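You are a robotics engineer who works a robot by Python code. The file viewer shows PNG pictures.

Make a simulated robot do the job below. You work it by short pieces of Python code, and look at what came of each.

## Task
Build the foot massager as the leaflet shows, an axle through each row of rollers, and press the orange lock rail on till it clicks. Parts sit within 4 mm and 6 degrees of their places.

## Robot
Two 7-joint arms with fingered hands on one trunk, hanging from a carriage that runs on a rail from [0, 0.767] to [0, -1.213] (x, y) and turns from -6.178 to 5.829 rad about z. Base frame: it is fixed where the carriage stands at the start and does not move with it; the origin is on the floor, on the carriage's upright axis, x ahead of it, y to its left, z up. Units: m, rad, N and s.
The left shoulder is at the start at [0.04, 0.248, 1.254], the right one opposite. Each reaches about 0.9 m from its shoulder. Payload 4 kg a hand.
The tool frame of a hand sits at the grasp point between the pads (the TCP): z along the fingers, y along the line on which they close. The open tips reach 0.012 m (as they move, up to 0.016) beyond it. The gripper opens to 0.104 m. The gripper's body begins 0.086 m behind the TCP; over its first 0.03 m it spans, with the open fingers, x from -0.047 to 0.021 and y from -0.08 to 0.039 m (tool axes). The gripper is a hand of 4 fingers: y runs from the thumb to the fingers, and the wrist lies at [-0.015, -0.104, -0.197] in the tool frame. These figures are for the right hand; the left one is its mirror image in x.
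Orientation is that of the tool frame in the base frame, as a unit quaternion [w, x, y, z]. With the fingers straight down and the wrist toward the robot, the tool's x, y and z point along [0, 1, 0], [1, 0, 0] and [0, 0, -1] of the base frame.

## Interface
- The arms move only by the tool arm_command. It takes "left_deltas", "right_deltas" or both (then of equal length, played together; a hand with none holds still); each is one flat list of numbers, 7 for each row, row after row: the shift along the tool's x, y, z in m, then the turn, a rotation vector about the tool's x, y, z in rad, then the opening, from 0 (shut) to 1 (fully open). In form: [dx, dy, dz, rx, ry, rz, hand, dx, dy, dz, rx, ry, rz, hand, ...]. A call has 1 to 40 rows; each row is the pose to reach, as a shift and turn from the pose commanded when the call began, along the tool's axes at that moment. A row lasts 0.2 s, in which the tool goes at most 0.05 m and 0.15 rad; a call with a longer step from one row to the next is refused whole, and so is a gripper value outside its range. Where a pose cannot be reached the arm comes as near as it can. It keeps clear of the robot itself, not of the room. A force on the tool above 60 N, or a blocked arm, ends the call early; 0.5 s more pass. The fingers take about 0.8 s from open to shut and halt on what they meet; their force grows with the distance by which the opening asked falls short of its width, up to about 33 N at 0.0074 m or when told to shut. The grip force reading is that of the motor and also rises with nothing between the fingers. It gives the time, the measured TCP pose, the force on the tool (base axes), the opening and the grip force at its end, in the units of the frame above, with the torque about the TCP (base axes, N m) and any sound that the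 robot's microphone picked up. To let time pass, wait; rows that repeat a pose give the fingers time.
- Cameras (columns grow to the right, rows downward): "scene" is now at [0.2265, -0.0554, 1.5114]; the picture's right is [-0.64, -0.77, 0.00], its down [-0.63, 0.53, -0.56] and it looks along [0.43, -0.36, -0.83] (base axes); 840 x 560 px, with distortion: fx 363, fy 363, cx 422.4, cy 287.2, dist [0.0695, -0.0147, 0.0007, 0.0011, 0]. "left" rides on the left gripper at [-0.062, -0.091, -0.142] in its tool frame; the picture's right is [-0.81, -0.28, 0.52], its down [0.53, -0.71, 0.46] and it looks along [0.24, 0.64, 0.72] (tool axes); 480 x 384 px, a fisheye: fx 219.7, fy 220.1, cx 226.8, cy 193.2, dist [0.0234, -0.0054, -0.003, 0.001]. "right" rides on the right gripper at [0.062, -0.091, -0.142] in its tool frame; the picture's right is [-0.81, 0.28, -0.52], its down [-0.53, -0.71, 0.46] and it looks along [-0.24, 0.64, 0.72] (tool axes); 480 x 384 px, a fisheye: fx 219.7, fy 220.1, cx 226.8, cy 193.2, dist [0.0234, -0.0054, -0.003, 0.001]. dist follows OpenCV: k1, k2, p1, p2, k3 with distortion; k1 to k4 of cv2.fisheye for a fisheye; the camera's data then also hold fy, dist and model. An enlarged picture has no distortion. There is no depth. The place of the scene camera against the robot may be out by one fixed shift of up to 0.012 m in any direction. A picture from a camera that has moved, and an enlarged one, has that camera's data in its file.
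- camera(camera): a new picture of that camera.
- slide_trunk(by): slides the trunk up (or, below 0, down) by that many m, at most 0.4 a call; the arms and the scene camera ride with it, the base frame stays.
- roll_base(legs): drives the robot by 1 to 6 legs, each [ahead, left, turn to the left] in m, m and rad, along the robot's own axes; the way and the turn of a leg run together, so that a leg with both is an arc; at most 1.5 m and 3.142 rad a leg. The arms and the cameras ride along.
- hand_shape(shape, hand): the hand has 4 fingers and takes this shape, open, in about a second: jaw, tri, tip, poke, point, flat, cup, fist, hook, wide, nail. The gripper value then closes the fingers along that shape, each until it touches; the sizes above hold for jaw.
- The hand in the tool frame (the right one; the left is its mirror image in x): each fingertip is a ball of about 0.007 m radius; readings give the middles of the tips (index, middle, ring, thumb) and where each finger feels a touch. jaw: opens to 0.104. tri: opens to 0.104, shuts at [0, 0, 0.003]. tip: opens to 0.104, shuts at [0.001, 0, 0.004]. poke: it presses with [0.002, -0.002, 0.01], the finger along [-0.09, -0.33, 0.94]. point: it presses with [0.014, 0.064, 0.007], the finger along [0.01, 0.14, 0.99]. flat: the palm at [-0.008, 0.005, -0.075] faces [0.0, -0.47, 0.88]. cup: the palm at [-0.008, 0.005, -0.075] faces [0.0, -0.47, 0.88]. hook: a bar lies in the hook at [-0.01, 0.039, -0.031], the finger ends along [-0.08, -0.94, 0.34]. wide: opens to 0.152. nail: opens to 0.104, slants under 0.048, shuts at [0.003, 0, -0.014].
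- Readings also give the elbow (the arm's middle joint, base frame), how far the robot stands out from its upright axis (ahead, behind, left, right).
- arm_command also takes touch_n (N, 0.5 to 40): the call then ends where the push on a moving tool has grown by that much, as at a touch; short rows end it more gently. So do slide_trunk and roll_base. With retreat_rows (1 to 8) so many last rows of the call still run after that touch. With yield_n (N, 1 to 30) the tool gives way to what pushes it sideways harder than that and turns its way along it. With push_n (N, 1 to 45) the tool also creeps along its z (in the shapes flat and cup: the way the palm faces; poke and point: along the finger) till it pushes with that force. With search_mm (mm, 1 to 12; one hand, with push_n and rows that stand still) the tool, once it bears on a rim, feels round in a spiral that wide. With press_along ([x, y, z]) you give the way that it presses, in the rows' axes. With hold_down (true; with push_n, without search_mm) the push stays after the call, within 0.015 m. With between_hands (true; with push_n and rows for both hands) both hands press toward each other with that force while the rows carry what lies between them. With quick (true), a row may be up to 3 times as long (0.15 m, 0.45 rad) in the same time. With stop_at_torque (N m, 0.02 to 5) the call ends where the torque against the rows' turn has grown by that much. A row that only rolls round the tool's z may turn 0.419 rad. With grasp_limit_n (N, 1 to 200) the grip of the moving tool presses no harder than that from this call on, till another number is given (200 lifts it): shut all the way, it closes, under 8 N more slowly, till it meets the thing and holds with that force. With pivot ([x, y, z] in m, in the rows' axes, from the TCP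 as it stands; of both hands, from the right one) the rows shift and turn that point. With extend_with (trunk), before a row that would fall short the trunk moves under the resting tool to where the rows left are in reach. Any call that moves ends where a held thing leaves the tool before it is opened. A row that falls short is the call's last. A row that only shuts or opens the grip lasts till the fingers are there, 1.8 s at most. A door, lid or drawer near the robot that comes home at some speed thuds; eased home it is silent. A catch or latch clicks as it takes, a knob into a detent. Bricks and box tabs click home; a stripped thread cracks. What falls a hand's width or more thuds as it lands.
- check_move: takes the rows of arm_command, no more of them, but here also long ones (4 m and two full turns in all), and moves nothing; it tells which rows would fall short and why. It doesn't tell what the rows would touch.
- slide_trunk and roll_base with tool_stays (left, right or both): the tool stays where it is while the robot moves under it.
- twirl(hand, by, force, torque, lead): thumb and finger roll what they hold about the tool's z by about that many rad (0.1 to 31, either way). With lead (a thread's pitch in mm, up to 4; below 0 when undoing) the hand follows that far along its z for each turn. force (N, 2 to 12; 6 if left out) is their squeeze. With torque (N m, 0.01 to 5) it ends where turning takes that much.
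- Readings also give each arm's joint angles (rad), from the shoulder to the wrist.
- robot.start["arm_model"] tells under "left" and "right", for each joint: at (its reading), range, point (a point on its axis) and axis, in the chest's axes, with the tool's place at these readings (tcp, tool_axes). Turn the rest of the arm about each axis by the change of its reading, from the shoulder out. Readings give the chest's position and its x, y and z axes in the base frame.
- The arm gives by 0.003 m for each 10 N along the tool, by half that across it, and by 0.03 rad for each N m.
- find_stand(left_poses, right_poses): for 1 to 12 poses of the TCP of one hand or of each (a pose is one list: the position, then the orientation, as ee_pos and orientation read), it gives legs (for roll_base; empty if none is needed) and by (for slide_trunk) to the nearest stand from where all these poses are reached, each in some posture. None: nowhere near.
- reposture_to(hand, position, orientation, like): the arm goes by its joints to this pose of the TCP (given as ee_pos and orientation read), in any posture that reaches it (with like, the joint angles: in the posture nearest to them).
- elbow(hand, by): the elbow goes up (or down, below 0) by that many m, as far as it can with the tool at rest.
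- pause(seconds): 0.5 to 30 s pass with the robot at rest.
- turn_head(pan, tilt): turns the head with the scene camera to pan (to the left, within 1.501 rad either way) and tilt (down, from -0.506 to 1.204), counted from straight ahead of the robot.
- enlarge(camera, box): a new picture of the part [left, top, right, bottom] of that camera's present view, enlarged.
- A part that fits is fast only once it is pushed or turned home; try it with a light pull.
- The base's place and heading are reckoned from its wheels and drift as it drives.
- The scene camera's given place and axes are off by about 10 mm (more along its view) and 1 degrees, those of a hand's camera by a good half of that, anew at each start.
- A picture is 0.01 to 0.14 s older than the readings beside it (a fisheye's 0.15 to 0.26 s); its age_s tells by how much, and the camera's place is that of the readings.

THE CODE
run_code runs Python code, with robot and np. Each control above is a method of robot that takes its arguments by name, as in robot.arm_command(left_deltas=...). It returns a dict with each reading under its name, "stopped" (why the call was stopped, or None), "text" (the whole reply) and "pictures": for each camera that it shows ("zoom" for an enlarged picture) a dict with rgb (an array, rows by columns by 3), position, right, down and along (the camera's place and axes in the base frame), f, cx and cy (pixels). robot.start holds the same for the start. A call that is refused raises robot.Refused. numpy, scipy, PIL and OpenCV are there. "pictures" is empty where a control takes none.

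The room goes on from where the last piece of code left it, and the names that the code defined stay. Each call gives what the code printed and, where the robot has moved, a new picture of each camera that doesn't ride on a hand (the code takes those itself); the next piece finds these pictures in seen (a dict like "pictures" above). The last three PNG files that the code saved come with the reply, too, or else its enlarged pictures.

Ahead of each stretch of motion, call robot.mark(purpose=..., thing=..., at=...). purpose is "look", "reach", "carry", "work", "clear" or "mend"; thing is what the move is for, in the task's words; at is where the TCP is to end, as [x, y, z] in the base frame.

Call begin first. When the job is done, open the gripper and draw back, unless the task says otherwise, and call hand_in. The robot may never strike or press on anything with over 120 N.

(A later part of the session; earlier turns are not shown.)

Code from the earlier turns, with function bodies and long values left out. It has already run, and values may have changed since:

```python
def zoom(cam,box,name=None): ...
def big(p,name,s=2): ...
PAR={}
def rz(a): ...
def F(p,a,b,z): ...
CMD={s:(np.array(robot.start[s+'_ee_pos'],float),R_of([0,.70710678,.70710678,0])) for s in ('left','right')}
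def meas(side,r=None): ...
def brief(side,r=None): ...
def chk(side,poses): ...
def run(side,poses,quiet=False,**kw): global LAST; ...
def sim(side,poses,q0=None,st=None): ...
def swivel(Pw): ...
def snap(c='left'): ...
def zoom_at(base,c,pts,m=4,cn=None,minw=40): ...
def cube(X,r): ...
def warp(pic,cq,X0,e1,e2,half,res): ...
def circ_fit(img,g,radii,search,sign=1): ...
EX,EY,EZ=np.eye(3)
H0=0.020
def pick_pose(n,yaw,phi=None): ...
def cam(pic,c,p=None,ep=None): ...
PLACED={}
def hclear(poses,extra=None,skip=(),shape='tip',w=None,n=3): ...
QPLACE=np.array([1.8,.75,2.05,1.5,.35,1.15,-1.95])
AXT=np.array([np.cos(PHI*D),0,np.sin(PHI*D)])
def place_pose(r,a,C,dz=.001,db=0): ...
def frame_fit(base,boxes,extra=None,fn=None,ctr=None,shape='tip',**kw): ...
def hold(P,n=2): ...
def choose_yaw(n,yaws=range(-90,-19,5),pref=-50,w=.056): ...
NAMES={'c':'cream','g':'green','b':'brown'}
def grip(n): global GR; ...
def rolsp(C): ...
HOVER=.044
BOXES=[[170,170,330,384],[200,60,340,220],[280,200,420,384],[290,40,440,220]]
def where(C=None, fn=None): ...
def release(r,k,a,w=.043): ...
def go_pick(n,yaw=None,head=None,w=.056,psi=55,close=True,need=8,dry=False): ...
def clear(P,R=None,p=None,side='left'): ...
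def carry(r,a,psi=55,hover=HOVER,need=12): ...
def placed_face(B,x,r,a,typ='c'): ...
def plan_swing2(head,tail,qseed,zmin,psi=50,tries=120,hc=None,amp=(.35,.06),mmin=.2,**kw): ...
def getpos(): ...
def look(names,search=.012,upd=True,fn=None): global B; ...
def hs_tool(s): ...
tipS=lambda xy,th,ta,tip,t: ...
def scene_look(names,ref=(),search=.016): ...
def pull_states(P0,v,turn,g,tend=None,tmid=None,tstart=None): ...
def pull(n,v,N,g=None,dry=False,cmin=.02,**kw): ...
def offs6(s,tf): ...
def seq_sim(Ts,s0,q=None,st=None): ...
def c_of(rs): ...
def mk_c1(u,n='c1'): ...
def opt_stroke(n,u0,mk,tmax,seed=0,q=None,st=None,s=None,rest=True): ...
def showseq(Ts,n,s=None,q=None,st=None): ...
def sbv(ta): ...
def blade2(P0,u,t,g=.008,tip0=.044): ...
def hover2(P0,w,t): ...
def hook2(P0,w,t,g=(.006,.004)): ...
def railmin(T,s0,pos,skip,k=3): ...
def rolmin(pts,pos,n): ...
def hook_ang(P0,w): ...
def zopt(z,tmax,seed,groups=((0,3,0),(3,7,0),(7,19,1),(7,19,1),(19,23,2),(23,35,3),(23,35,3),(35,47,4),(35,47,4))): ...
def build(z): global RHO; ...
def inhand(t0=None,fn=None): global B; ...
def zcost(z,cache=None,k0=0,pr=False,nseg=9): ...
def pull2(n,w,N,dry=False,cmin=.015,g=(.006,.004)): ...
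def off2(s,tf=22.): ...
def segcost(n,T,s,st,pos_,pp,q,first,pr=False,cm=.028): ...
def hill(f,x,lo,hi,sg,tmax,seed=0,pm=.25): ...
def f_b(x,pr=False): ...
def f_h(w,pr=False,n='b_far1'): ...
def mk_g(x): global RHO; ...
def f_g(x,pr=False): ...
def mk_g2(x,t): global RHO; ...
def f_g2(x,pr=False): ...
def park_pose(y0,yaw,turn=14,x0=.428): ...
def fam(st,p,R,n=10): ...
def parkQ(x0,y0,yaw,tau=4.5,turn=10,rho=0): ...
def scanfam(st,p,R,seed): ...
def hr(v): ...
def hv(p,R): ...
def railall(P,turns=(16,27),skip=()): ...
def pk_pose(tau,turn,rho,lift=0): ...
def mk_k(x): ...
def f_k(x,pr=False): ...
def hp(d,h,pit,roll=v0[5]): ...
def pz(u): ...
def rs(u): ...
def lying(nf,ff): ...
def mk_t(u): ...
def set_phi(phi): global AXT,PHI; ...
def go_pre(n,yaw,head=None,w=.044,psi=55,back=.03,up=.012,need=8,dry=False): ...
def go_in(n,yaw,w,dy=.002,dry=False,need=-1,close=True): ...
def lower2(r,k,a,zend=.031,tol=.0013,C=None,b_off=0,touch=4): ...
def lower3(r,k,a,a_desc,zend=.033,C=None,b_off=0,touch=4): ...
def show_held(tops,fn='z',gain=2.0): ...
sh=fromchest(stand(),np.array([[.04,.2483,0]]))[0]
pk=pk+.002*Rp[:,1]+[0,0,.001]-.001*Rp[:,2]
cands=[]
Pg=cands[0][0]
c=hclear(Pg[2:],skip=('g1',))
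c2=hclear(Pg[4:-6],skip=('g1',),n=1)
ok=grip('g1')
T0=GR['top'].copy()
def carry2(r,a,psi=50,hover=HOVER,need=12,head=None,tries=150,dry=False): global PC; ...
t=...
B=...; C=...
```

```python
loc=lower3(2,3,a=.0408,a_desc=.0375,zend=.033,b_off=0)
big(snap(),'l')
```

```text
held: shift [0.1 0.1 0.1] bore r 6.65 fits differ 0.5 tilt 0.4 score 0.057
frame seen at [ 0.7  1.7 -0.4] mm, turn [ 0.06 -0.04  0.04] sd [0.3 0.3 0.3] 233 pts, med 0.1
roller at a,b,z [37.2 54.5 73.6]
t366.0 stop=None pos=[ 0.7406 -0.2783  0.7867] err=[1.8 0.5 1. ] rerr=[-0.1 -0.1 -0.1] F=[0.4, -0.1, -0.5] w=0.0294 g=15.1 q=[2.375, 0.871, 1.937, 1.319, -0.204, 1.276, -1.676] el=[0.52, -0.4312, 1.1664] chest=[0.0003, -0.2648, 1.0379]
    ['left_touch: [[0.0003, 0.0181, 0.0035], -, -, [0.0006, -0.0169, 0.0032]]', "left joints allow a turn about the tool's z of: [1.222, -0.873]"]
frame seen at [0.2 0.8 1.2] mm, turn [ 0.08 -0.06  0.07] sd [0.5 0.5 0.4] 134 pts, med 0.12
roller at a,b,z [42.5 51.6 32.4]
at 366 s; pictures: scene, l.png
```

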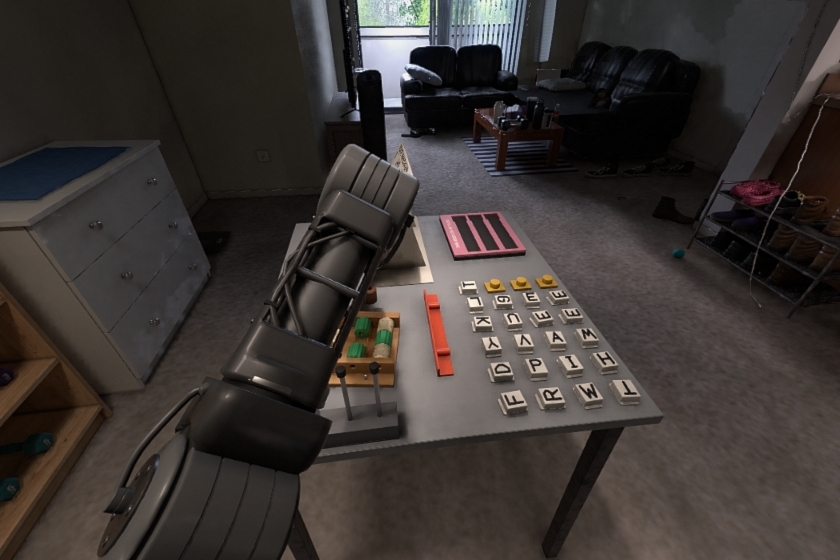

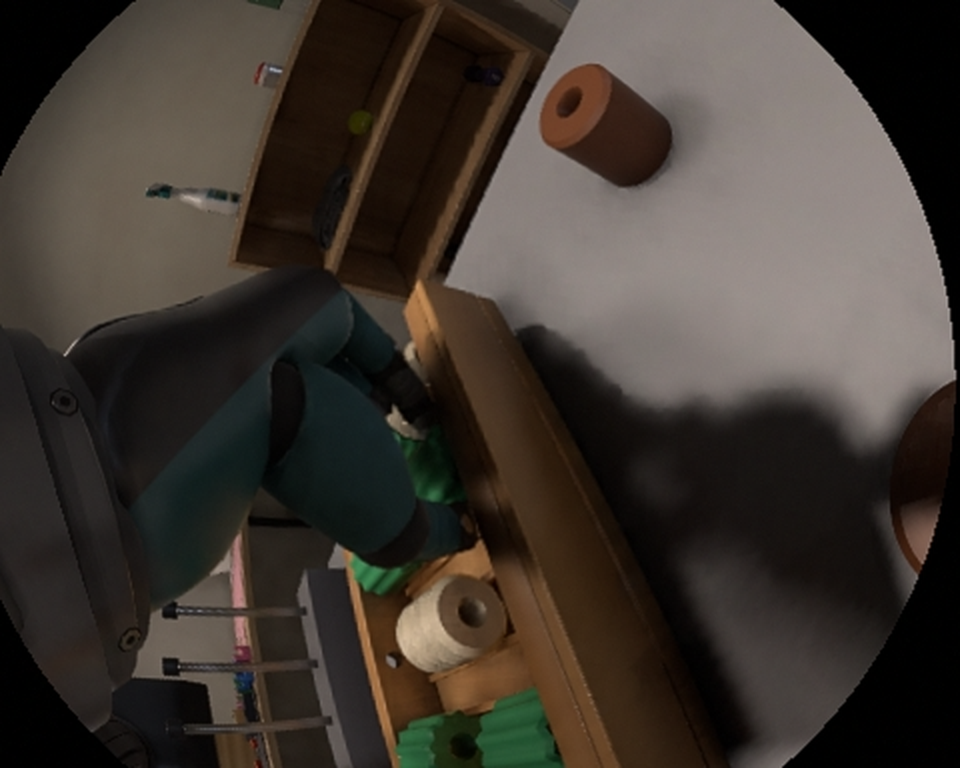

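```python
release(2,3,.0413,w=.041)
brief('left');big(snap(),'l')
for n in ('b4','b3','b_far1','b_far2'):
  for phi in (33,39,45):
    set_phi(phi);print(n,phi,end=' ');choose_yaw(n,yaws=range(-100,31,5),w=.052)
for phi in (25,33,45):
    set_phi(phi);C=np.array([0,-.001,.0035])
    for (r_,a_) in ((3,-.0405),(2,0),(4,0),(3,.0405)):
        print(phi,r_,a_,hclear([(*place_pose(r_,a_,C,.005),0)],w=.039,n=3))
set_phi(33)
```

```text
t367.1 stop=None pos=[ 0.7407 -0.2786  0.787 ] err=[1.1 0.1 0.8] rerr=[ 0.  -0.1 -0.1] F=[-0.6, -0.8, 1.3] w=0.0389 g=0.1 q=[2.375, 0.871, 1.937, 1.319, -0.204, 1.276, -1.676] el=[0.52, -0.4312, 1.1664] chest=[0.0003, -0.265, 1.0379]
    ['left_touch: [[-0.0025, 0.0395, -0.0065], -, -, -]', "left joints allow a turn about the tool's z of: [1.222, -0.873]"]
b4 33 yaw (-90, (3, 'farwall', 0, 11), 0.536)
b4 39 yaw (-75, (8, 'farwall', 0, 10), 0.489)
b4 45 yaw (-50, (16, 'farwall', 0, 10), 0.452)
b3 33 yaw (-65, (15, 'farwall', 0, 10), 0.525)
b3 39 yaw (-65, (19, 'farwall', 0, 10), 0.521)
b3 45 yaw (-50, (16, 'farwall', 0, 10), 0.489)
b_far1 33 yaw (-15, (1, 'b_far2', 1, 15), 0.658)
b_far1 39 yaw (-20, (-4, 'b_far2', 1, 9), 0.66)
b_far1 45 yaw (-30, (-5, 'b_far2', 0, 9), 0.664)
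b_far2 33 yaw (-50, (54, 'b_far1', 0, 4), 0.649)
b_far2 39 yaw (-50, (54, 'b_far1', 0, 4), 0.649)
b_far2 45 yaw (-50, (54, 'b_far1', 0, 4), 0.651)
25 3 -0.0405 [(1, 'r41', 0, 4), (2, 'r21', 0, 1), (11, 'nearwall', 0, 4)]
25 2 0 [(1, 'r32', 0, 4), (2, 'r12', 0, 1), (8, 'r13', 0, 1)]
25 4 0 [(1, 'r52', 0, 4), (2, 'r32', 0, 1), (8, 'r53', 0, 5)]
25 3 0.0405 [(1, 'r43', 0, 4), (2, 'r23', 0, 1), (4, 'farwall', 0, 1)]
33 3 -0.0405 [(1, 'r21', 0, 1), (1, 'r41', 0, 5), (11, 'nearwall', 0, 4)]
33 2 0 [(1, 'r12', 0, 1), (1, 'r32', 0, 5), (7, 'r13', 0, 1)]
33 4 0 [(1, 'r32', 0, 1), (1, 'r52', 0, 5), (5, 'r53', 0, 5)]
33 3 0.0405 [(1, 'farwall', 0, 5), (1, 'r23', 0, 1), (1, 'r43', 0, 5)]
45 3 -0.0405 [(-1, 'r41', 0, 5), (0, 'r21', 0, 1), (9, 'r32', 0, 5)]
45 2 0 [(-1, 'r32', 0, 5), (0, 'r12', 0, 1), (4, 'r13', 0, 1)]
45 4 0 [(-1, 'r52', 0, 5), (0, 'r32', 0, 1), (2, 'r53', 0, 5)]
45 3 0.0405 [(-3, 'farwall', 0, 5), (-1, 'r43', 0, 5), (0, 'r23', 0, 1)]
at 367 s; pictures: scene, l.png
```

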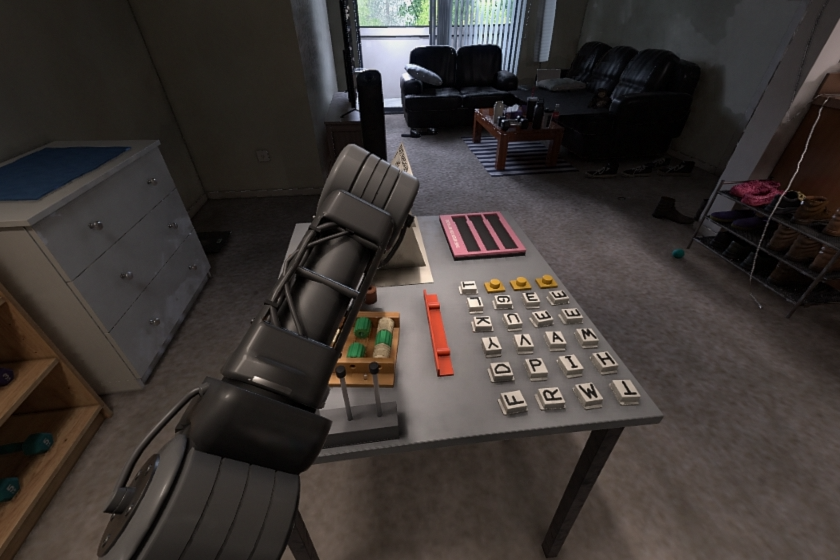

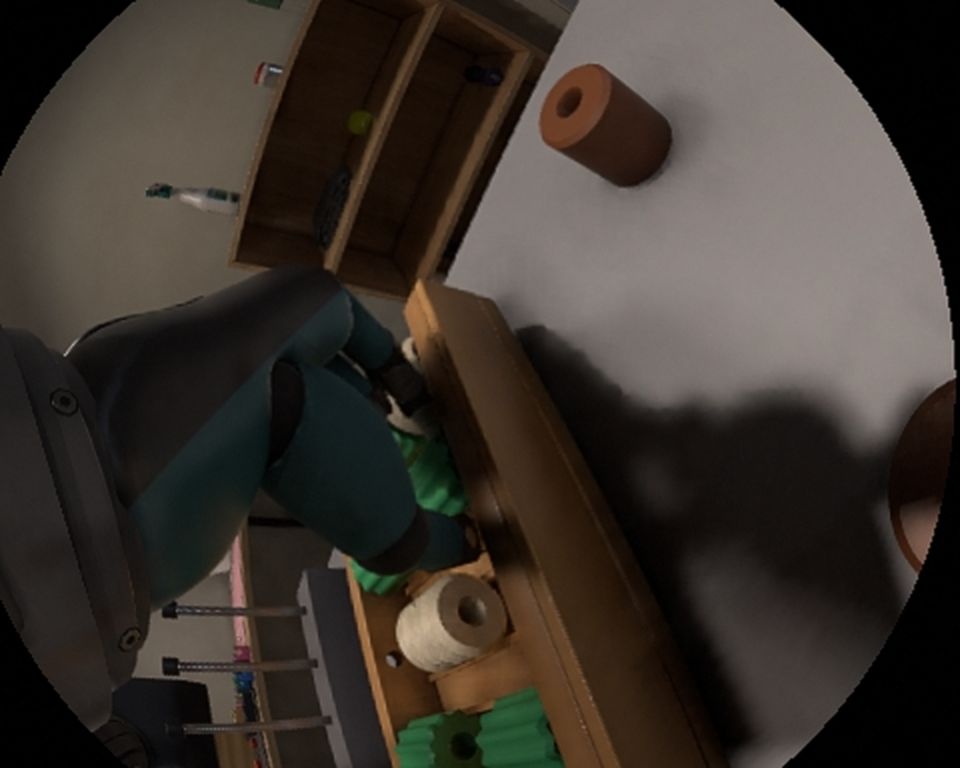

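```python
set_phi(42)
pc,Rc=CMD['left'];ea=rz(PAR['fyaw'])[:,0]
head=[(pc-.0005*ea+[0,0,.012],Rc,None,.3),(pc-.001*ea+[0,0,.03],Rc,None,.6),(pc-.002*ea+[0,0,.05],Rc)]
y=choose_yaw('b4',yaws=range(-90,-30,5),w=.054)
ok=go_pick('b4',yaw=y,head=head,w=.054,psi=50)
big(snap(),'l')
```

```text
yaw (-60, (11, 'farwall', 0, 10), 0.46)
plan 1.55 [ 0.26  0.48 -1.    0.58 -0.47 -0.23 -0.07] 24 rows psi 46 {'e': np.float64(0.0001), 'm': 0.54, 'c': 0.08, 'q': array([ 2.09,  0.75,  1.94,  1.84, -0.42, -0.88, -1.09]), 'el': array([ 0.5 , -0.49,  1.14]), 'dq': 0.17}
[(11, 'table', 21, 4), (12, 'farwall', 21, 10), (15, 'leaflet', 21, 0)] [(20, 'r23', 1, 4)] every row is in reach
t374.1 stop=None pos=[ 0.8527 -0.3944  0.7726] err=[-1.4  0.2 -1.2] rerr=[-0.  -0.  -0.2] F=[0.5, 0.2, 0.1] w=0.0309 g=15.6 q=[2.072, 0.749, 1.943, 1.84, -0.419, -0.885, -1.068] el=[0.4944, -0.4858, 1.135] chest=[0.0003, -0.2648, 1.0386]
    ['left_touch: [[-0.0009, 0.0171, 0.004], -, -, [0.0005, -0.0184, 0.0022]]', "left joints allow a turn about the tool's z of: [2.618, -0.698]"]
centre in tool [-0.6  1.3  3.4] bore r 6.72 0.059
at 374 s; pictures: scene, l.png
```

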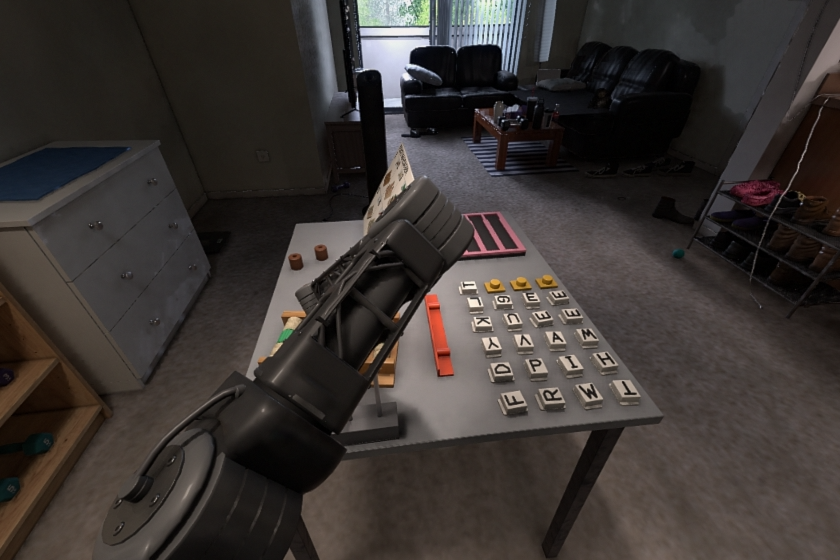

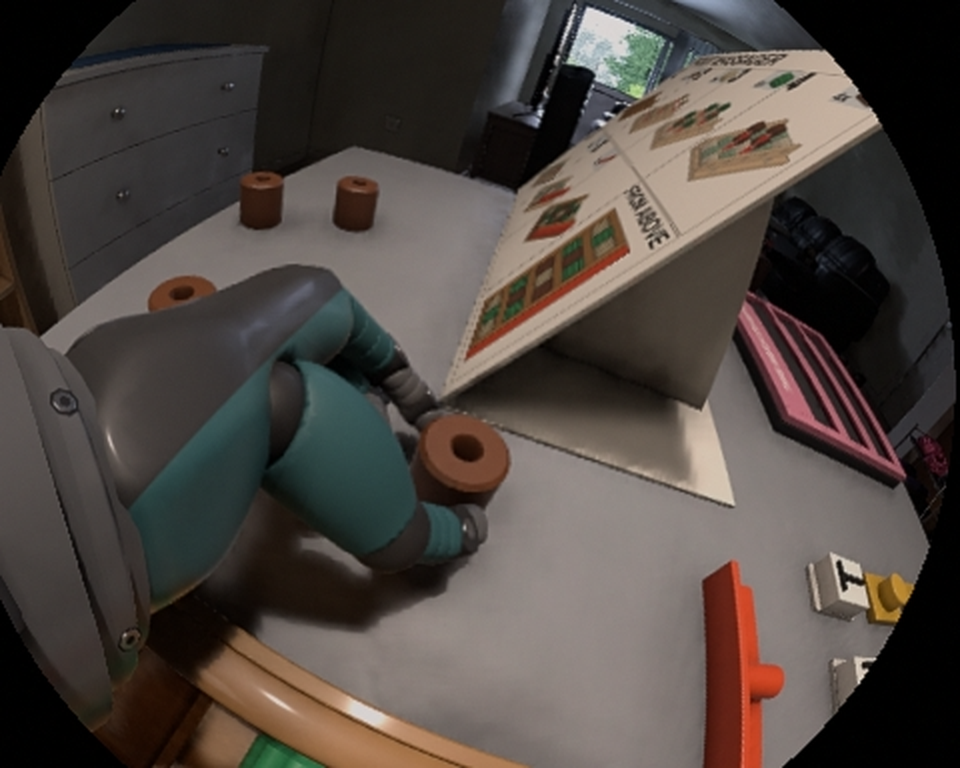

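```python
T0=GR['top'].copy()
ok=carry(3,-.0393)
if ok:
    loc,C,x=where();B=snap();big(B,'l')
    print('grip-time est diff along axis',((GR['top']-T0)@AXT*1000).round(1))
    for rk,t in (((4,1),'g'),((2,1),'g'),((3,2),'c')):
        try: print(rk,placed_face(B,x,rk[0],PLACED[rk],t))
        except Exception as e: print(rk,e)
    show_held([T0,GR['top']])
```

```text
plan 2.93 [ 0.75  0.74 -0.96  0.11  0.81  0.07  0.52] 24 rows psi 30 {'e': np.float64(0.0002), 'm': 0.59, 'c': 0.093, 'q': array([ 2.35,  0.66,  1.96,  1.55, -0.14,  1.41, -1.77]), 'el': array([ 0.48, -0.47,  1.2 ]), 'dq': 0.16}
[(11, 'r32', 21, 25), (15, 'nearwall', 21, 27), (26, 'r41', 21, 4)] [(36, 'r21', 15, 27)] every row is in reach at seat [(-4, 'r21', 0, 1), (-4, 'r41', 0, 5), (8, 'r32', 0, 14)]
t379.5 stop=None pos=[ 0.6525 -0.3136  0.8284] err=[1.8 1.5 0.8] rerr=[-0.2 -0.1 -0.1] F=[-0.3, 0.7, -0.3] w=0.0303 g=14.8 q=[2.335, 0.656, 1.95, 1.545, -0.124, 1.407, -1.792] el=[0.4747, -0.4738, 1.193] chest=[-0.0008, -0.2639, 1.0345]
    ['left_touch: [[-0.0008, 0.0164, 0.0042], -, -, [0.0001, -0.018, 0.0025]]', "left joints allow a turn about the tool's z of: [1.222, -0.873]"]
held: shift [-1.3 -1.5 -0.2] bore r 6.71 fits differ 0.1 tilt 0.2 score 0.052
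frame seen at [2.8 0.5 0.8] mm, turn [ 0.03 -0.   -0.03] sd [0.1 0.2 0.1] 261 pts, med 0.07
roller at a,b,z [-39.2   2.1  73.1]
grip-time est diff along axis -1.1
(4, 1) (array([-33.4, -54.9,  37.5]), 0.027, 0.06)
(2, 1) (array([-39.7,  53.8,  29.6]), 0.034, 0.022)
(3, 2) (array([ 1.3, -0. , 29. ]), 0.037, 0.025)
at 380 s; pictures: scene, l.png, z.png
```

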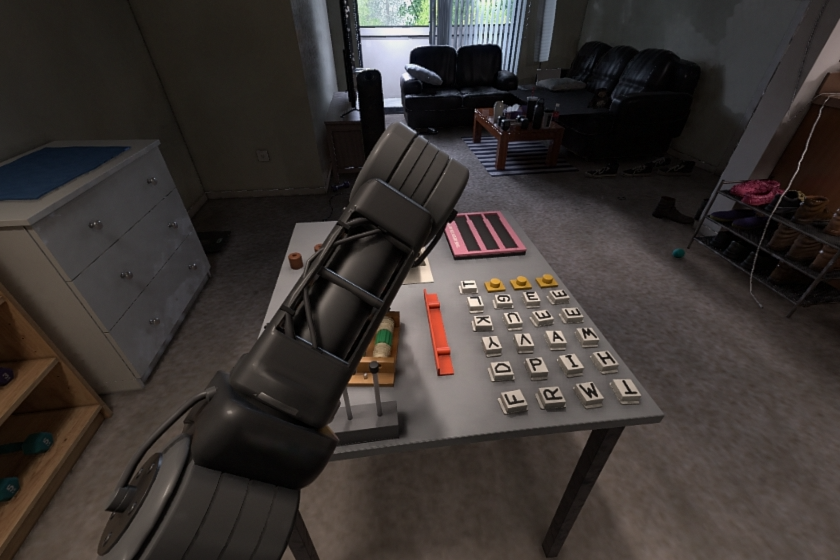

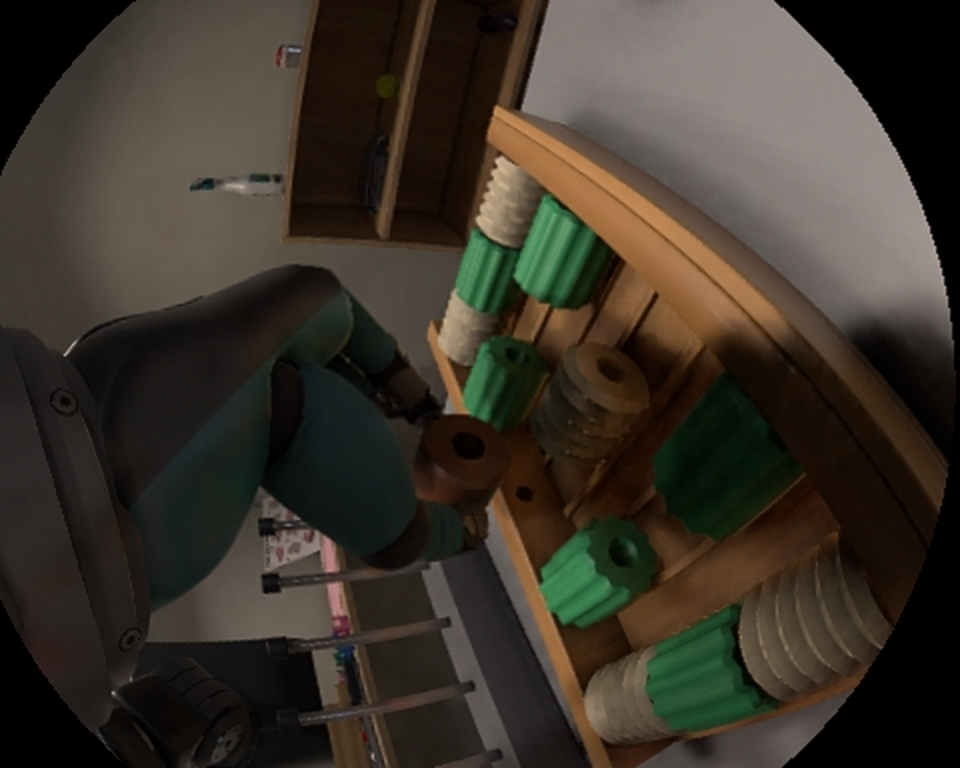

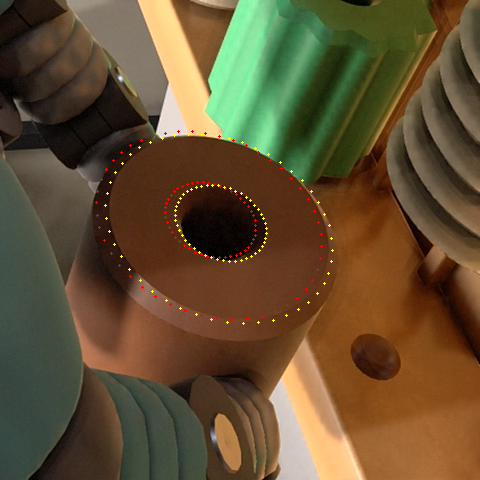

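```python
loc=lower2(3,1,a=-.0392,zend=.035,b_off=.0003)
big(snap(),'l')
```

```text
held: shift [-0.  -0.1 -0.1] bore r 6.65 fits differ 0.1 tilt 0.3 score 0.051
frame seen at [2.8 0.5 0.8] mm, turn [ 0.04  0.   -0.03] sd [0.1 0.2 0.1] 262 pts, med 0.08
roller at a,b,z [-39.2   2.1  73.2]
t381.7 stop=None pos=[ 0.651  -0.3175  0.7895] err=[ 0.6 -0.6  0.1] rerr=[-0.1 -0.1 -0.2] F=[0.3, 0.5, 1.1] w=0.0303 g=14.8 q=[2.274, 0.709, 2.023, 1.527, -0.112, 1.361, -1.749] el=[0.4864, -0.4738, 1.1744] chest=[-0.0008, -0.2639, 1.0345]
    ['left_touch: [[-0.0002, 0.0173, 0.0037], -, -, [-0.0001, -0.017, 0.0024]]', "left joints allow a turn about the tool's z of: [1.222, -0.873]"]
frame seen at [ 1.4 -0.4  1.3] mm, turn [ 0.07 -0.08  0.01] sd [0.2 0.3 0.2] 143 pts, med 0.07
roller at a,b,z [-38.9  -0.8  33.7]
at 382 s; pictures: scene, l.png
```

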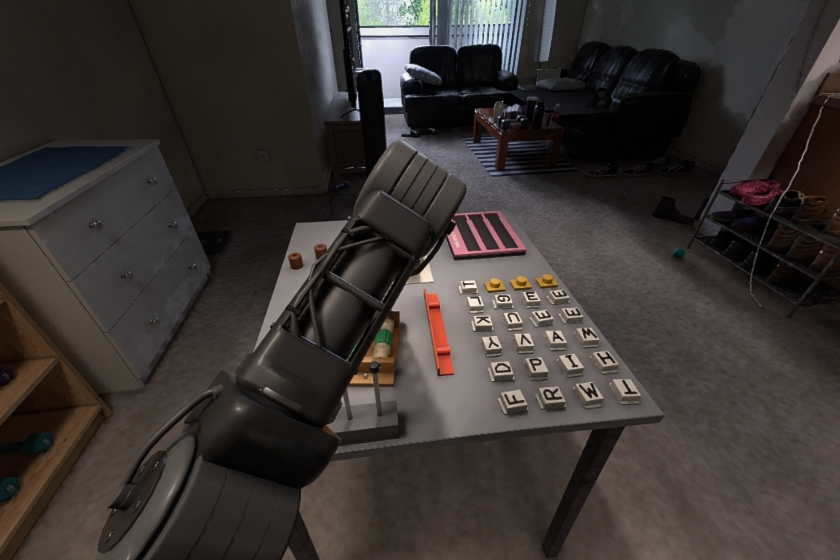

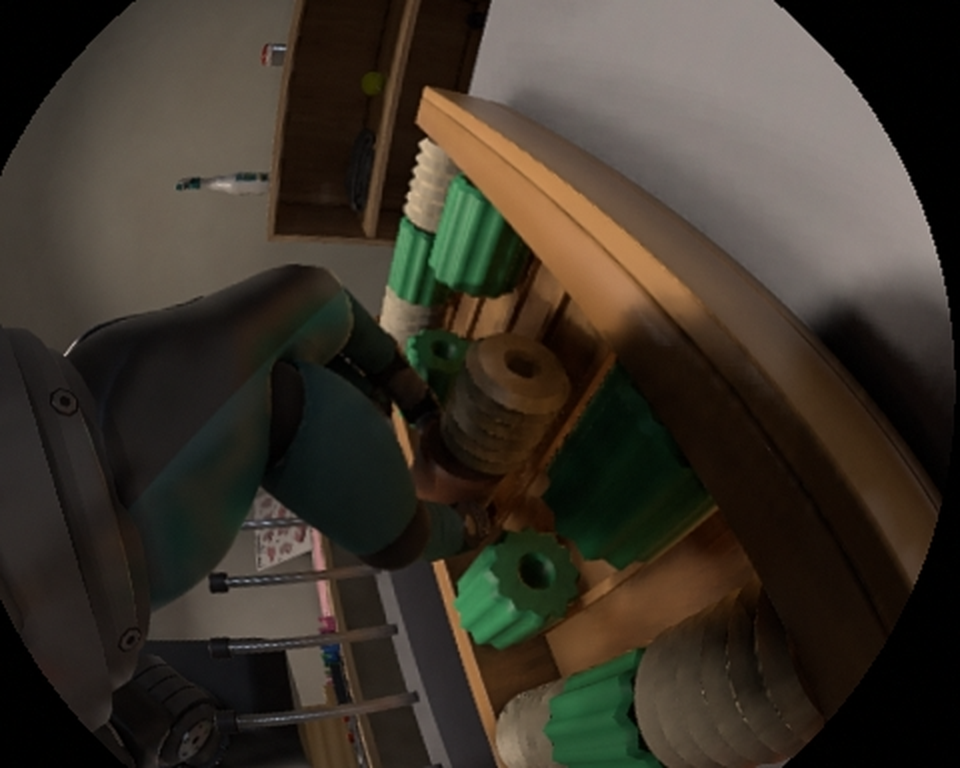

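```python
release(3,1,-.039,w=.040)
brief('left');B=snap();big(B,'l0');x=frame_fit(B,BOXES)
for rk,t in (((4,1),'g'),((2,1),'g'),((3,2),'c')):
    try: print(rk,placed_face(B,x,rk[0],PLACED[rk],t))
    except Exception as e: print(rk,e)
```

```text
t383.0 stop=None pos=[ 0.651  -0.3177  0.7898] err=[ 0.4 -0.5  0.2] rerr=[-0.  -0.1 -0.1] F=[0.6, -1.0, 0.2] w=0.04 g=0.1 q=[2.274, 0.709, 2.023, 1.527, -0.113, 1.361, -1.749] el=[0.4842, -0.4739, 1.1764] chest=[-0.0008, -0.264, 1.0345]
    ['left_touch: [[-0.0044, 0.0394, -0.0076], -, -, -]', "left joints allow a turn about the tool's z of: [1.222, -0.873]"]
frame seen at [ 1.5 -0.5  1.4] mm, turn [ 0.08 -0.08  0.01] sd [0.2 0.3 0.2] 147 pts, med 0.06
(4, 1) (array([-34.4, -55. ,  34.7]), 0.029, 0.05)
(2, 1) (array([-33.4,  45.3,  36.1]), 0.025, 0.076)
(3, 2) (array([ 1.1,  0.1, 28.9]), 0.032, 0.028)
at 383 s; pictures: scene, l0.png
```

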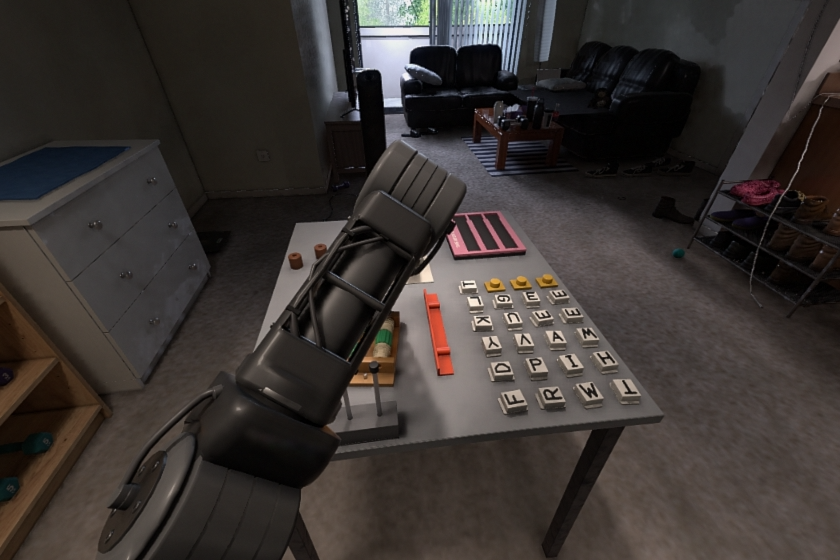

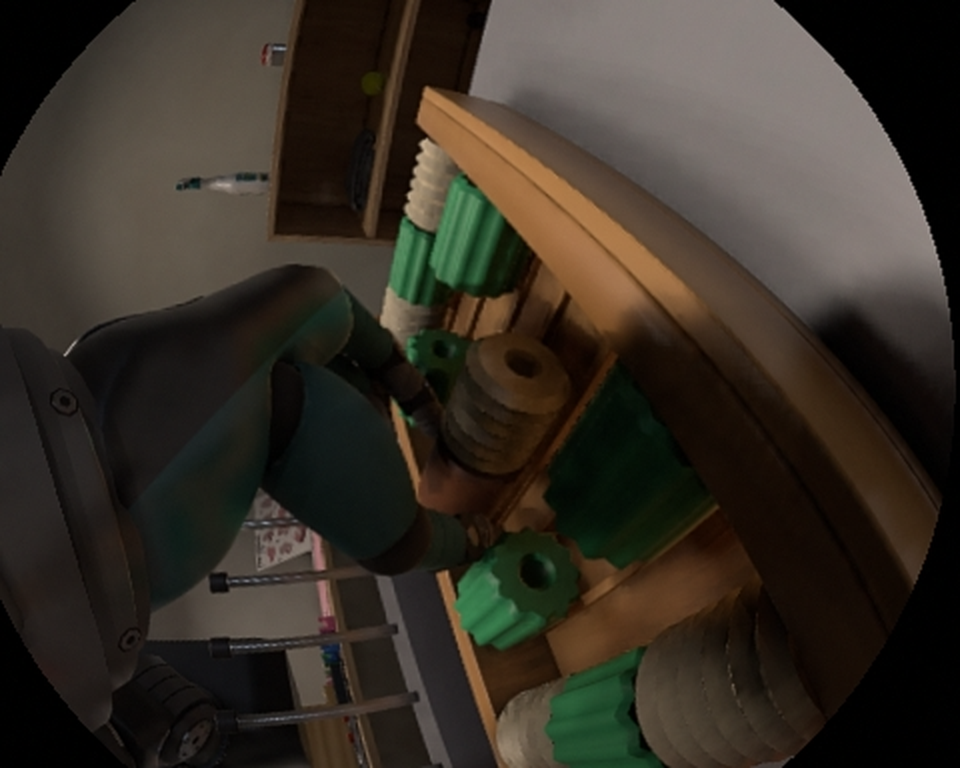

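```python
set_phi(33)
pc,Rc=CMD['left']
head=[(pc+[0,0,.012],Rc,None,.3),(pc+[0,0,.03],Rc,None,.6),(pc+[0,0,.05],Rc)]
ok=go_pick('b3',yaw=-65,head=head,w=.056,psi=50)
big(snap(),'l')
```

```text
plan 2.32 [-0.07  0.52 -0.91  0.03 -0.1   0.35  0.3 ] 26 rows psi 34 {'e': np.float64(0.0001), 'm': 0.16, 'c': 0.1, 'q': array([ 2.81,  1.19,  1.32,  1.56, -0.77, -1.12, -1.16]), 'el': array([ 0.56, -0.31,  1.13]), 'dq': 0.18}
[(11, 'table', 23, 4), (15, 'farwall', 23, 10), (20, 'r23', 4, 4)] [(20, 'r23', 2, 4)] every row is in reach
t390.4 stop=None pos=[ 0.8838 -0.2406  0.7732] err=[ 0.3  0.8 -0.2] rerr=[0.2 0.1 0.1] F=[0.7, 0.0, 0.0] w=0.0307 g=14.9 q=[2.602, 1.211, 1.443, 1.555, -0.712, -1.159, -1.108] el=[0.5649, -0.3321, 1.1143] chest=[-0.0012, -0.2643, 1.0389]
    ['left_touch: [[-0.0006, 0.0171, 0.0029], -, -, [-0.0009, -0.0183, 0.0032]]', "left joints allow a turn about the tool's z of: [1.745, -2.269]"]
centre in tool [-0.3  0.7  4.8] bore r 6.71 0.058
at 390 s; pictures: scene, l.png
```

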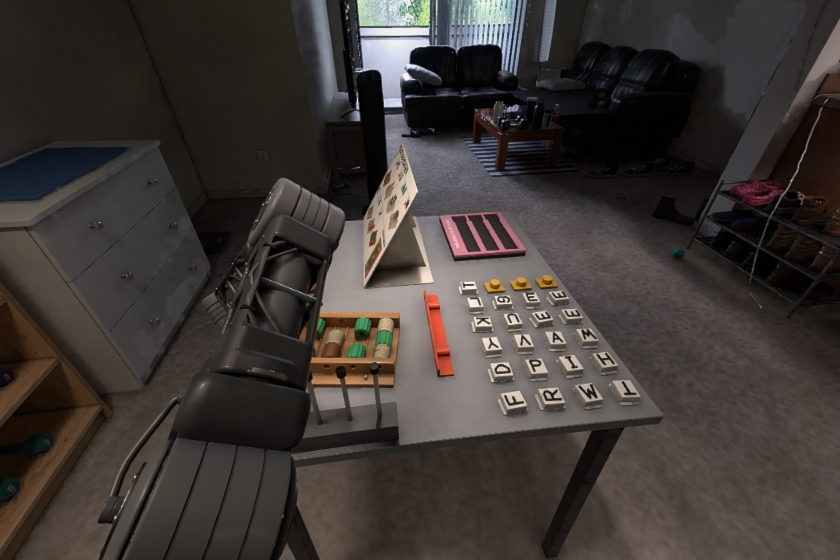

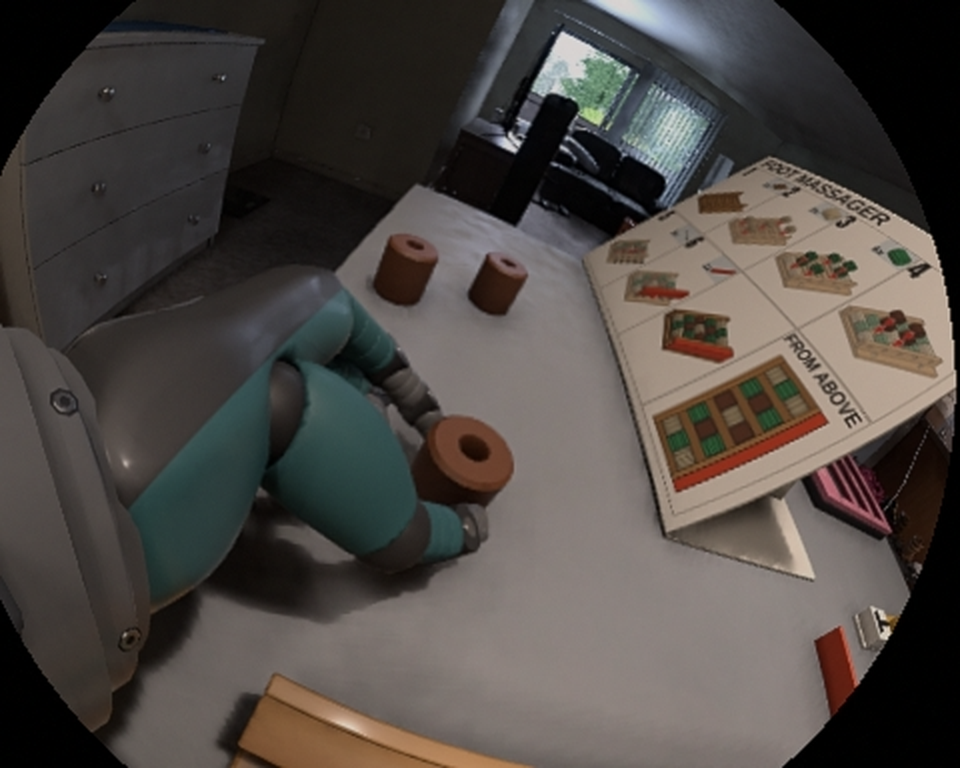

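```python
zoom('scene',[300,300,410,390],'s')
def face_on_axis(B,x,r,a,rad=.00665,span=.007):
    # slides a ring along the row's axis; returns the best centre place of the roller
    Rz=rz(PAR['fyaw']);X=F(PAR,a+.0195,(3-r)*PAR['P'],.0293)+x[:3];z2=zoom_at(B,'left',cube(X,.02),m=0);cq=cam(z2,'left')
    img,g=warp(z2,cq,X,Rz[:,1],EZ,.018,.00015);s,a_,b_,r_=circ_fit(img,g,[.0064,.0067],.008);Xi=X+a_*Rz[:,1]+b_*EZ;o=cq['position'];d=(Xi-o)/np.linalg.norm(Xi-o)
    A=np.c_[d,-Rz[:,0]];t=np.linalg.lstsq(A,X-o,rcond=None)[0];miss=np.linalg.norm(o+t[0]*d-X-t[1]*Rz[:,0])
    return round((a+t[1])*1000,1),'miss',round(miss*1000,1),'score',round(s,3)
T0=GR['top'].copy()
ok=carry(4,.001)
if ok:
    loc,C,x=where();B=snap();big(B,'l')
    print('grip-time est diff along axis',((GR['top']-T0)@AXT*1000).round(1))
    for rk in ((4,1),(2,1),(3,2)):
        try: print(rk,face_on_axis(B,x,rk[0],PLACED[rk]))
        except Exception as e: print(rk,e)
```

```text
plan 1.76 [ 0.28  0.27 -1.   -0.31 -0.12 -1.    0.36] 24 rows psi 50 {'e': np.float64(0.0001), 'm': 0.37, 'c': 0.087, 'q': array([ 2.04,  0.53,  1.91,  1.44,  0.22,  1.43, -1.87]), 'el': array([ 0.44, -0.53,  1.15]), 'dq': 0.19}
[(11, 'r41', 21, 27), (11, 'r43', 21, 25), (27, 'r52', 21, 4)] [(38, 'r32', 16, 27)] every row is in reach at seat [(-3, 'r32', 0, 1), (-3, 'r52', 0, 5), (2, 'r53', 0, 5)]
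t395.8 stop=None pos=[ 0.6831 -0.3714  0.8275] err=[-0.2  1.3 -1.4] rerr=[-0.  -0.   0.2] F=[0.2, 0.0, 0.1] w=0.0296 g=15.1 q=[2.08, 0.538, 1.922, 1.447, 0.182, 1.426, -1.848] el=[0.4436, -0.5289, 1.154] chest=[-0.0002, -0.2646, 1.0358]
    ['left_touch: [[-0.0001, 0.0162, 0.0025], -, -, [0.0003, -0.0174, 0.0026]]', "left joints allow a turn about the tool's z of: [1.396, -0.873]"]
held: shift [ 0.2 -0.9 -3. ] bore r 6.74 fits differ 0.2 tilt 0.8 score 0.055
frame seen at [ 2.1 -0.7  1.4] mm, turn [ 0.17 -0.08  0.15] sd [0.2 0.2 0.3] 266 pts, med 0.11
roller at a,b,z [ -0.  -49.2  73.7]
grip-time est diff along axis -1.5
(4, 1) (np.float64(-39.5), 'miss', np.float64(0.1), 'score', 0.041)
(2, 1) (np.float64(-39.5), 'miss', np.float64(2.2), 'score', 0.027)
(3, 2) (np.float64(1.1), 'miss', np.float64(0.5), 'score', 0.032)
at 396 s; pictures: scene, s.png, l.png
```

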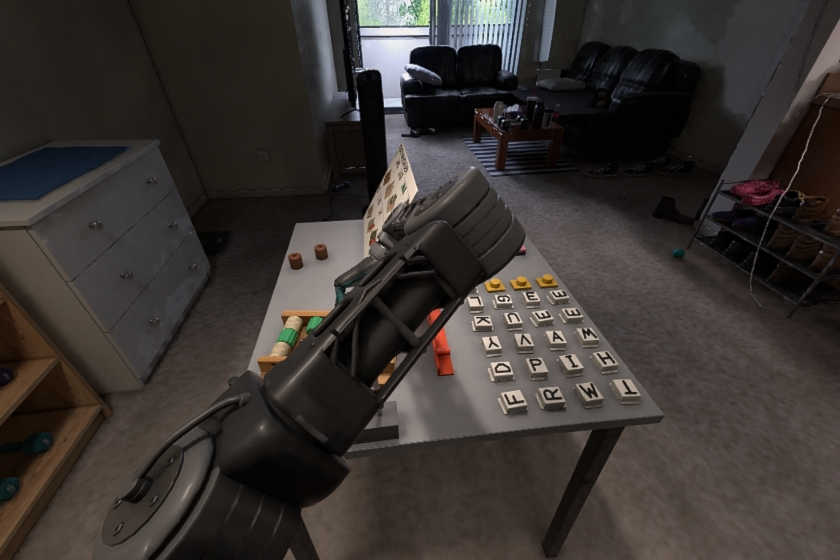

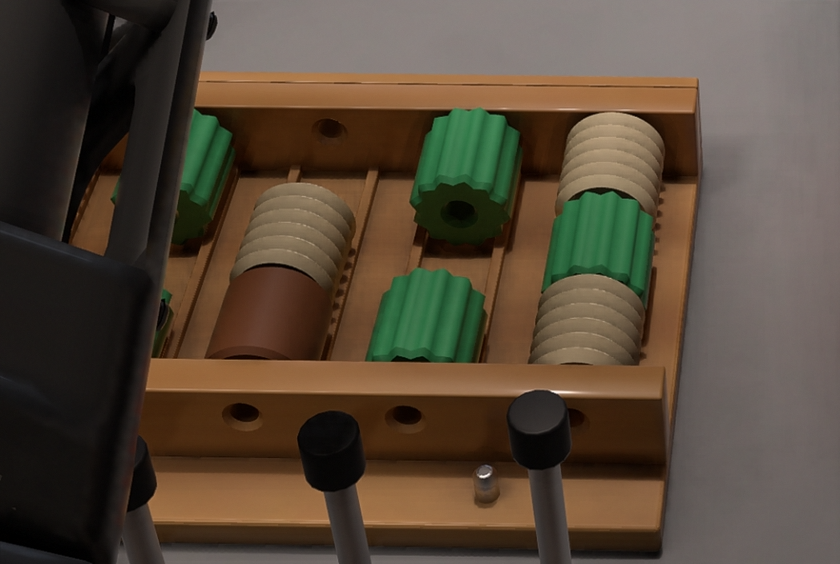

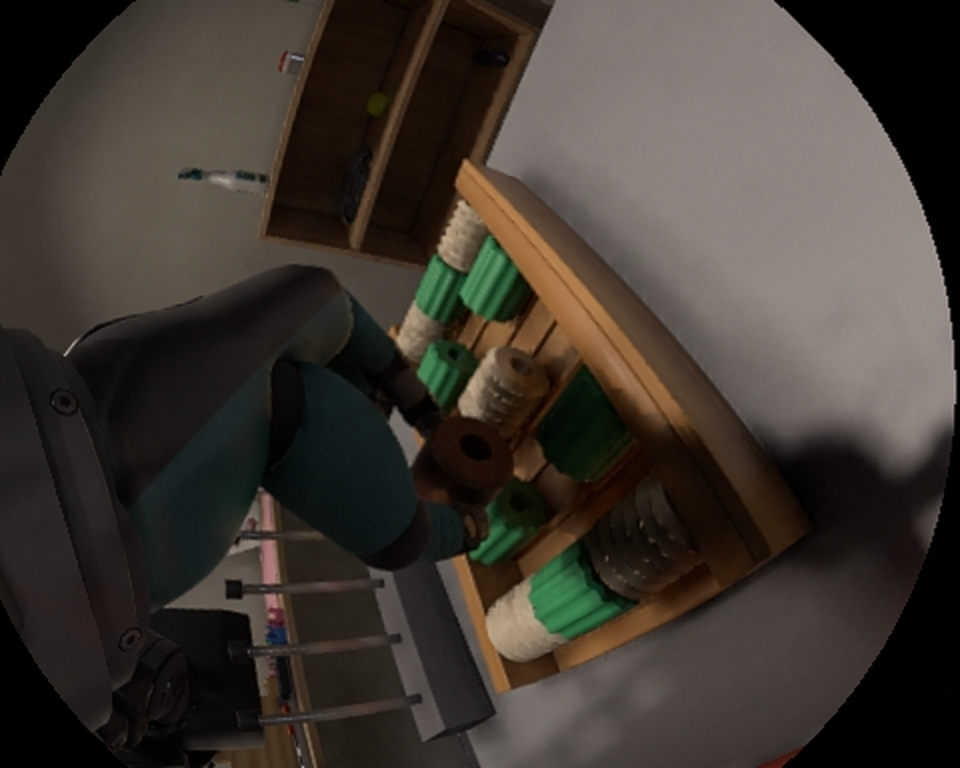

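```python
loc=lower2(4,2,a=.0006,zend=.035,b_off=.0003)
big(snap(),'l')
```

```text
held: shift [ 0.  0. -0.] bore r 6.65 fits differ 0.0 tilt 0.9 score 0.054
frame seen at [ 2.1 -0.7  1.4] mm, turn [ 0.17 -0.08  0.15] sd [0.2 0.2 0.3] 265 pts, med 0.1
roller at a,b,z [ -0.  -49.2  73.7]
t398.0 stop=None pos=[ 0.6834 -0.3738  0.7911] err=[-0.1  1.6  0.9] rerr=[-0.  -0.   0.2] F=[0.8, -0.6, -0.6] w=0.0289 g=14.9 q=[2.016, 0.576, 1.997, 1.424, 0.204, 1.382, -1.81] el=[0.455, -0.5311, 1.1339] chest=[-0.0003, -0.2646, 1.0358]
    ['left_touch: [[0.0003, 0.0161, 0.0031], -, -, [-0.0007, -0.0181, 0.0031]]', "left joints allow a turn about the tool's z of: [1.396, -0.873]"]
frame seen at [0.7 0.1 1.9] mm, turn [ 0.04 -0.05 -0.12] sd [0.3 0.2 0.3] 227 pts, med 0.1
roller at a,b,z [  2.1 -52.1  36.9]
at 398 s; pictures: scene, l.png
```

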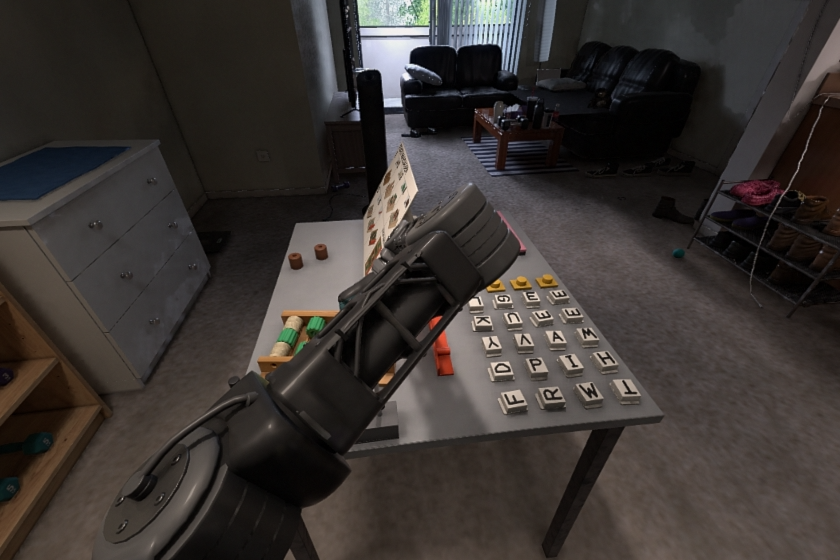

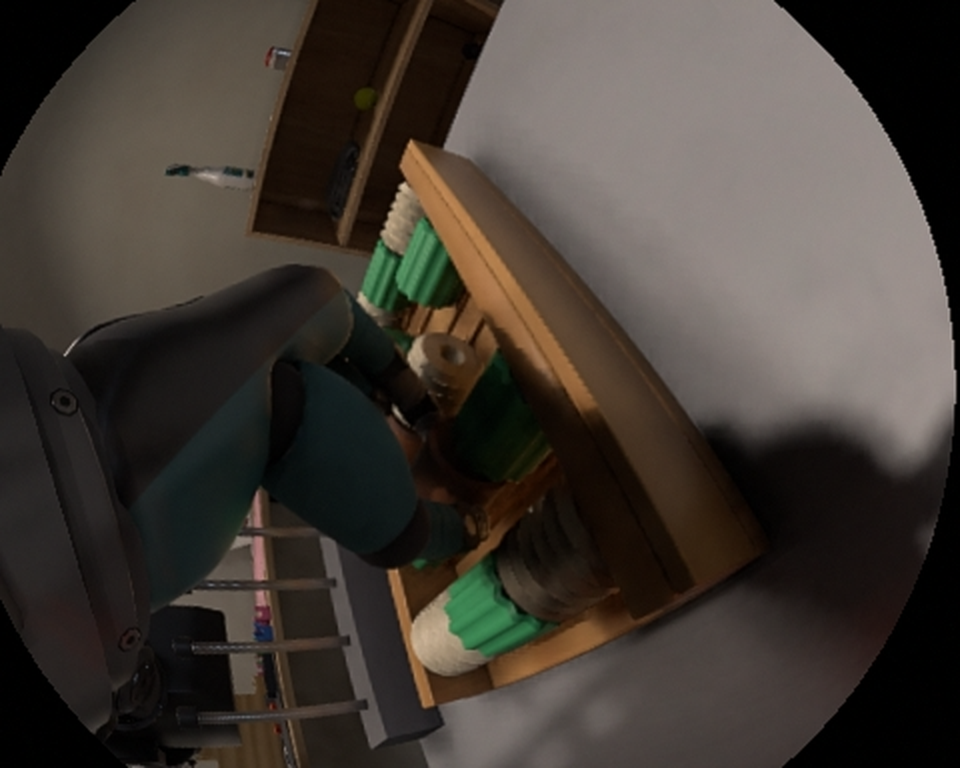

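```python
release(4,2,.001,w=.041)
brief('left');big(snap(),'l')
o=scene_look(['b_far1','b_far2']);pos=getpos();print({k:np.round((v-pos[k])*1000,1) for k,v in o.items()})
pc,Rc=CMD['left']
head=[(pc+[0,0,.012],Rc,None,.3),(pc+[0,0,.03],Rc,None,.6),(pc+[0,0,.05],Rc)]
for y in (-55,-50,-45,-40,-35,-30):
    pk,R=pick_pose('b_far2',y);wr=pk+R@np.array([.015,-.104,-.197]);print(y,np.linalg.norm(wr-sh).round(3),wr.round(3))
go_pick('b_far2',yaw=-40,head=head,w=.056,psi=50,dry=True)
```

```text
t399.3 stop=None pos=[ 0.6833 -0.3738  0.7914] err=[-0.1  0.9  0.7] rerr=[-0.  -0.   0.1] F=[-0.6, -0.6, -0.3] w=0.0405 g=0.0 q=[2.018, 0.576, 1.995, 1.424, 0.204, 1.384, -1.81] el=[0.455, -0.5311, 1.1339] chest=[-0.0002, -0.2646, 1.0358]
    ["left joints allow a turn about the tool's z of: [1.396, -0.873]"]
b_far1 [5.4 5.5] 0.054 6.5 ok | b_far2 [4.2 4.9] 0.052 6.5 ok | 
{'b_far1': array([5.4, 5.5]), 'b_far2': array([4.2, 4.9])}
-55 0.658 [ 0.854 -0.102  0.867]
-50 0.648 [ 0.847 -0.118  0.867]
-45 0.638 [ 0.842 -0.135  0.867]
-40 0.63 [ 0.838 -0.153  0.867]
-35 0.625 [ 0.836 -0.17   0.867]
-30 0.621 [ 0.836 -0.188  0.867]
plan 2.28 [ 0.99  1.   -0.84 -0.64 -0.75  0.35 -0.49] 26 rows psi 41 {'e': np.float64(0.0002), 'm': 0.57, 'c': 0.067, 'q': array([ 2.4 ,  1.43,  1.62,  0.94, -0.58, -0.51, -0.78]), 'el': array([ 0.57, -0.3 ,  1.05]), 'dq': 0.19}
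[(11, 'table', 23, 4), (21, 'farwall', 5, 4), (22, 'r42', 0, 4)] [(21, 'farwall', 3, 4)] every row is in reach
at 399 s; pictures: scene, l.png
```

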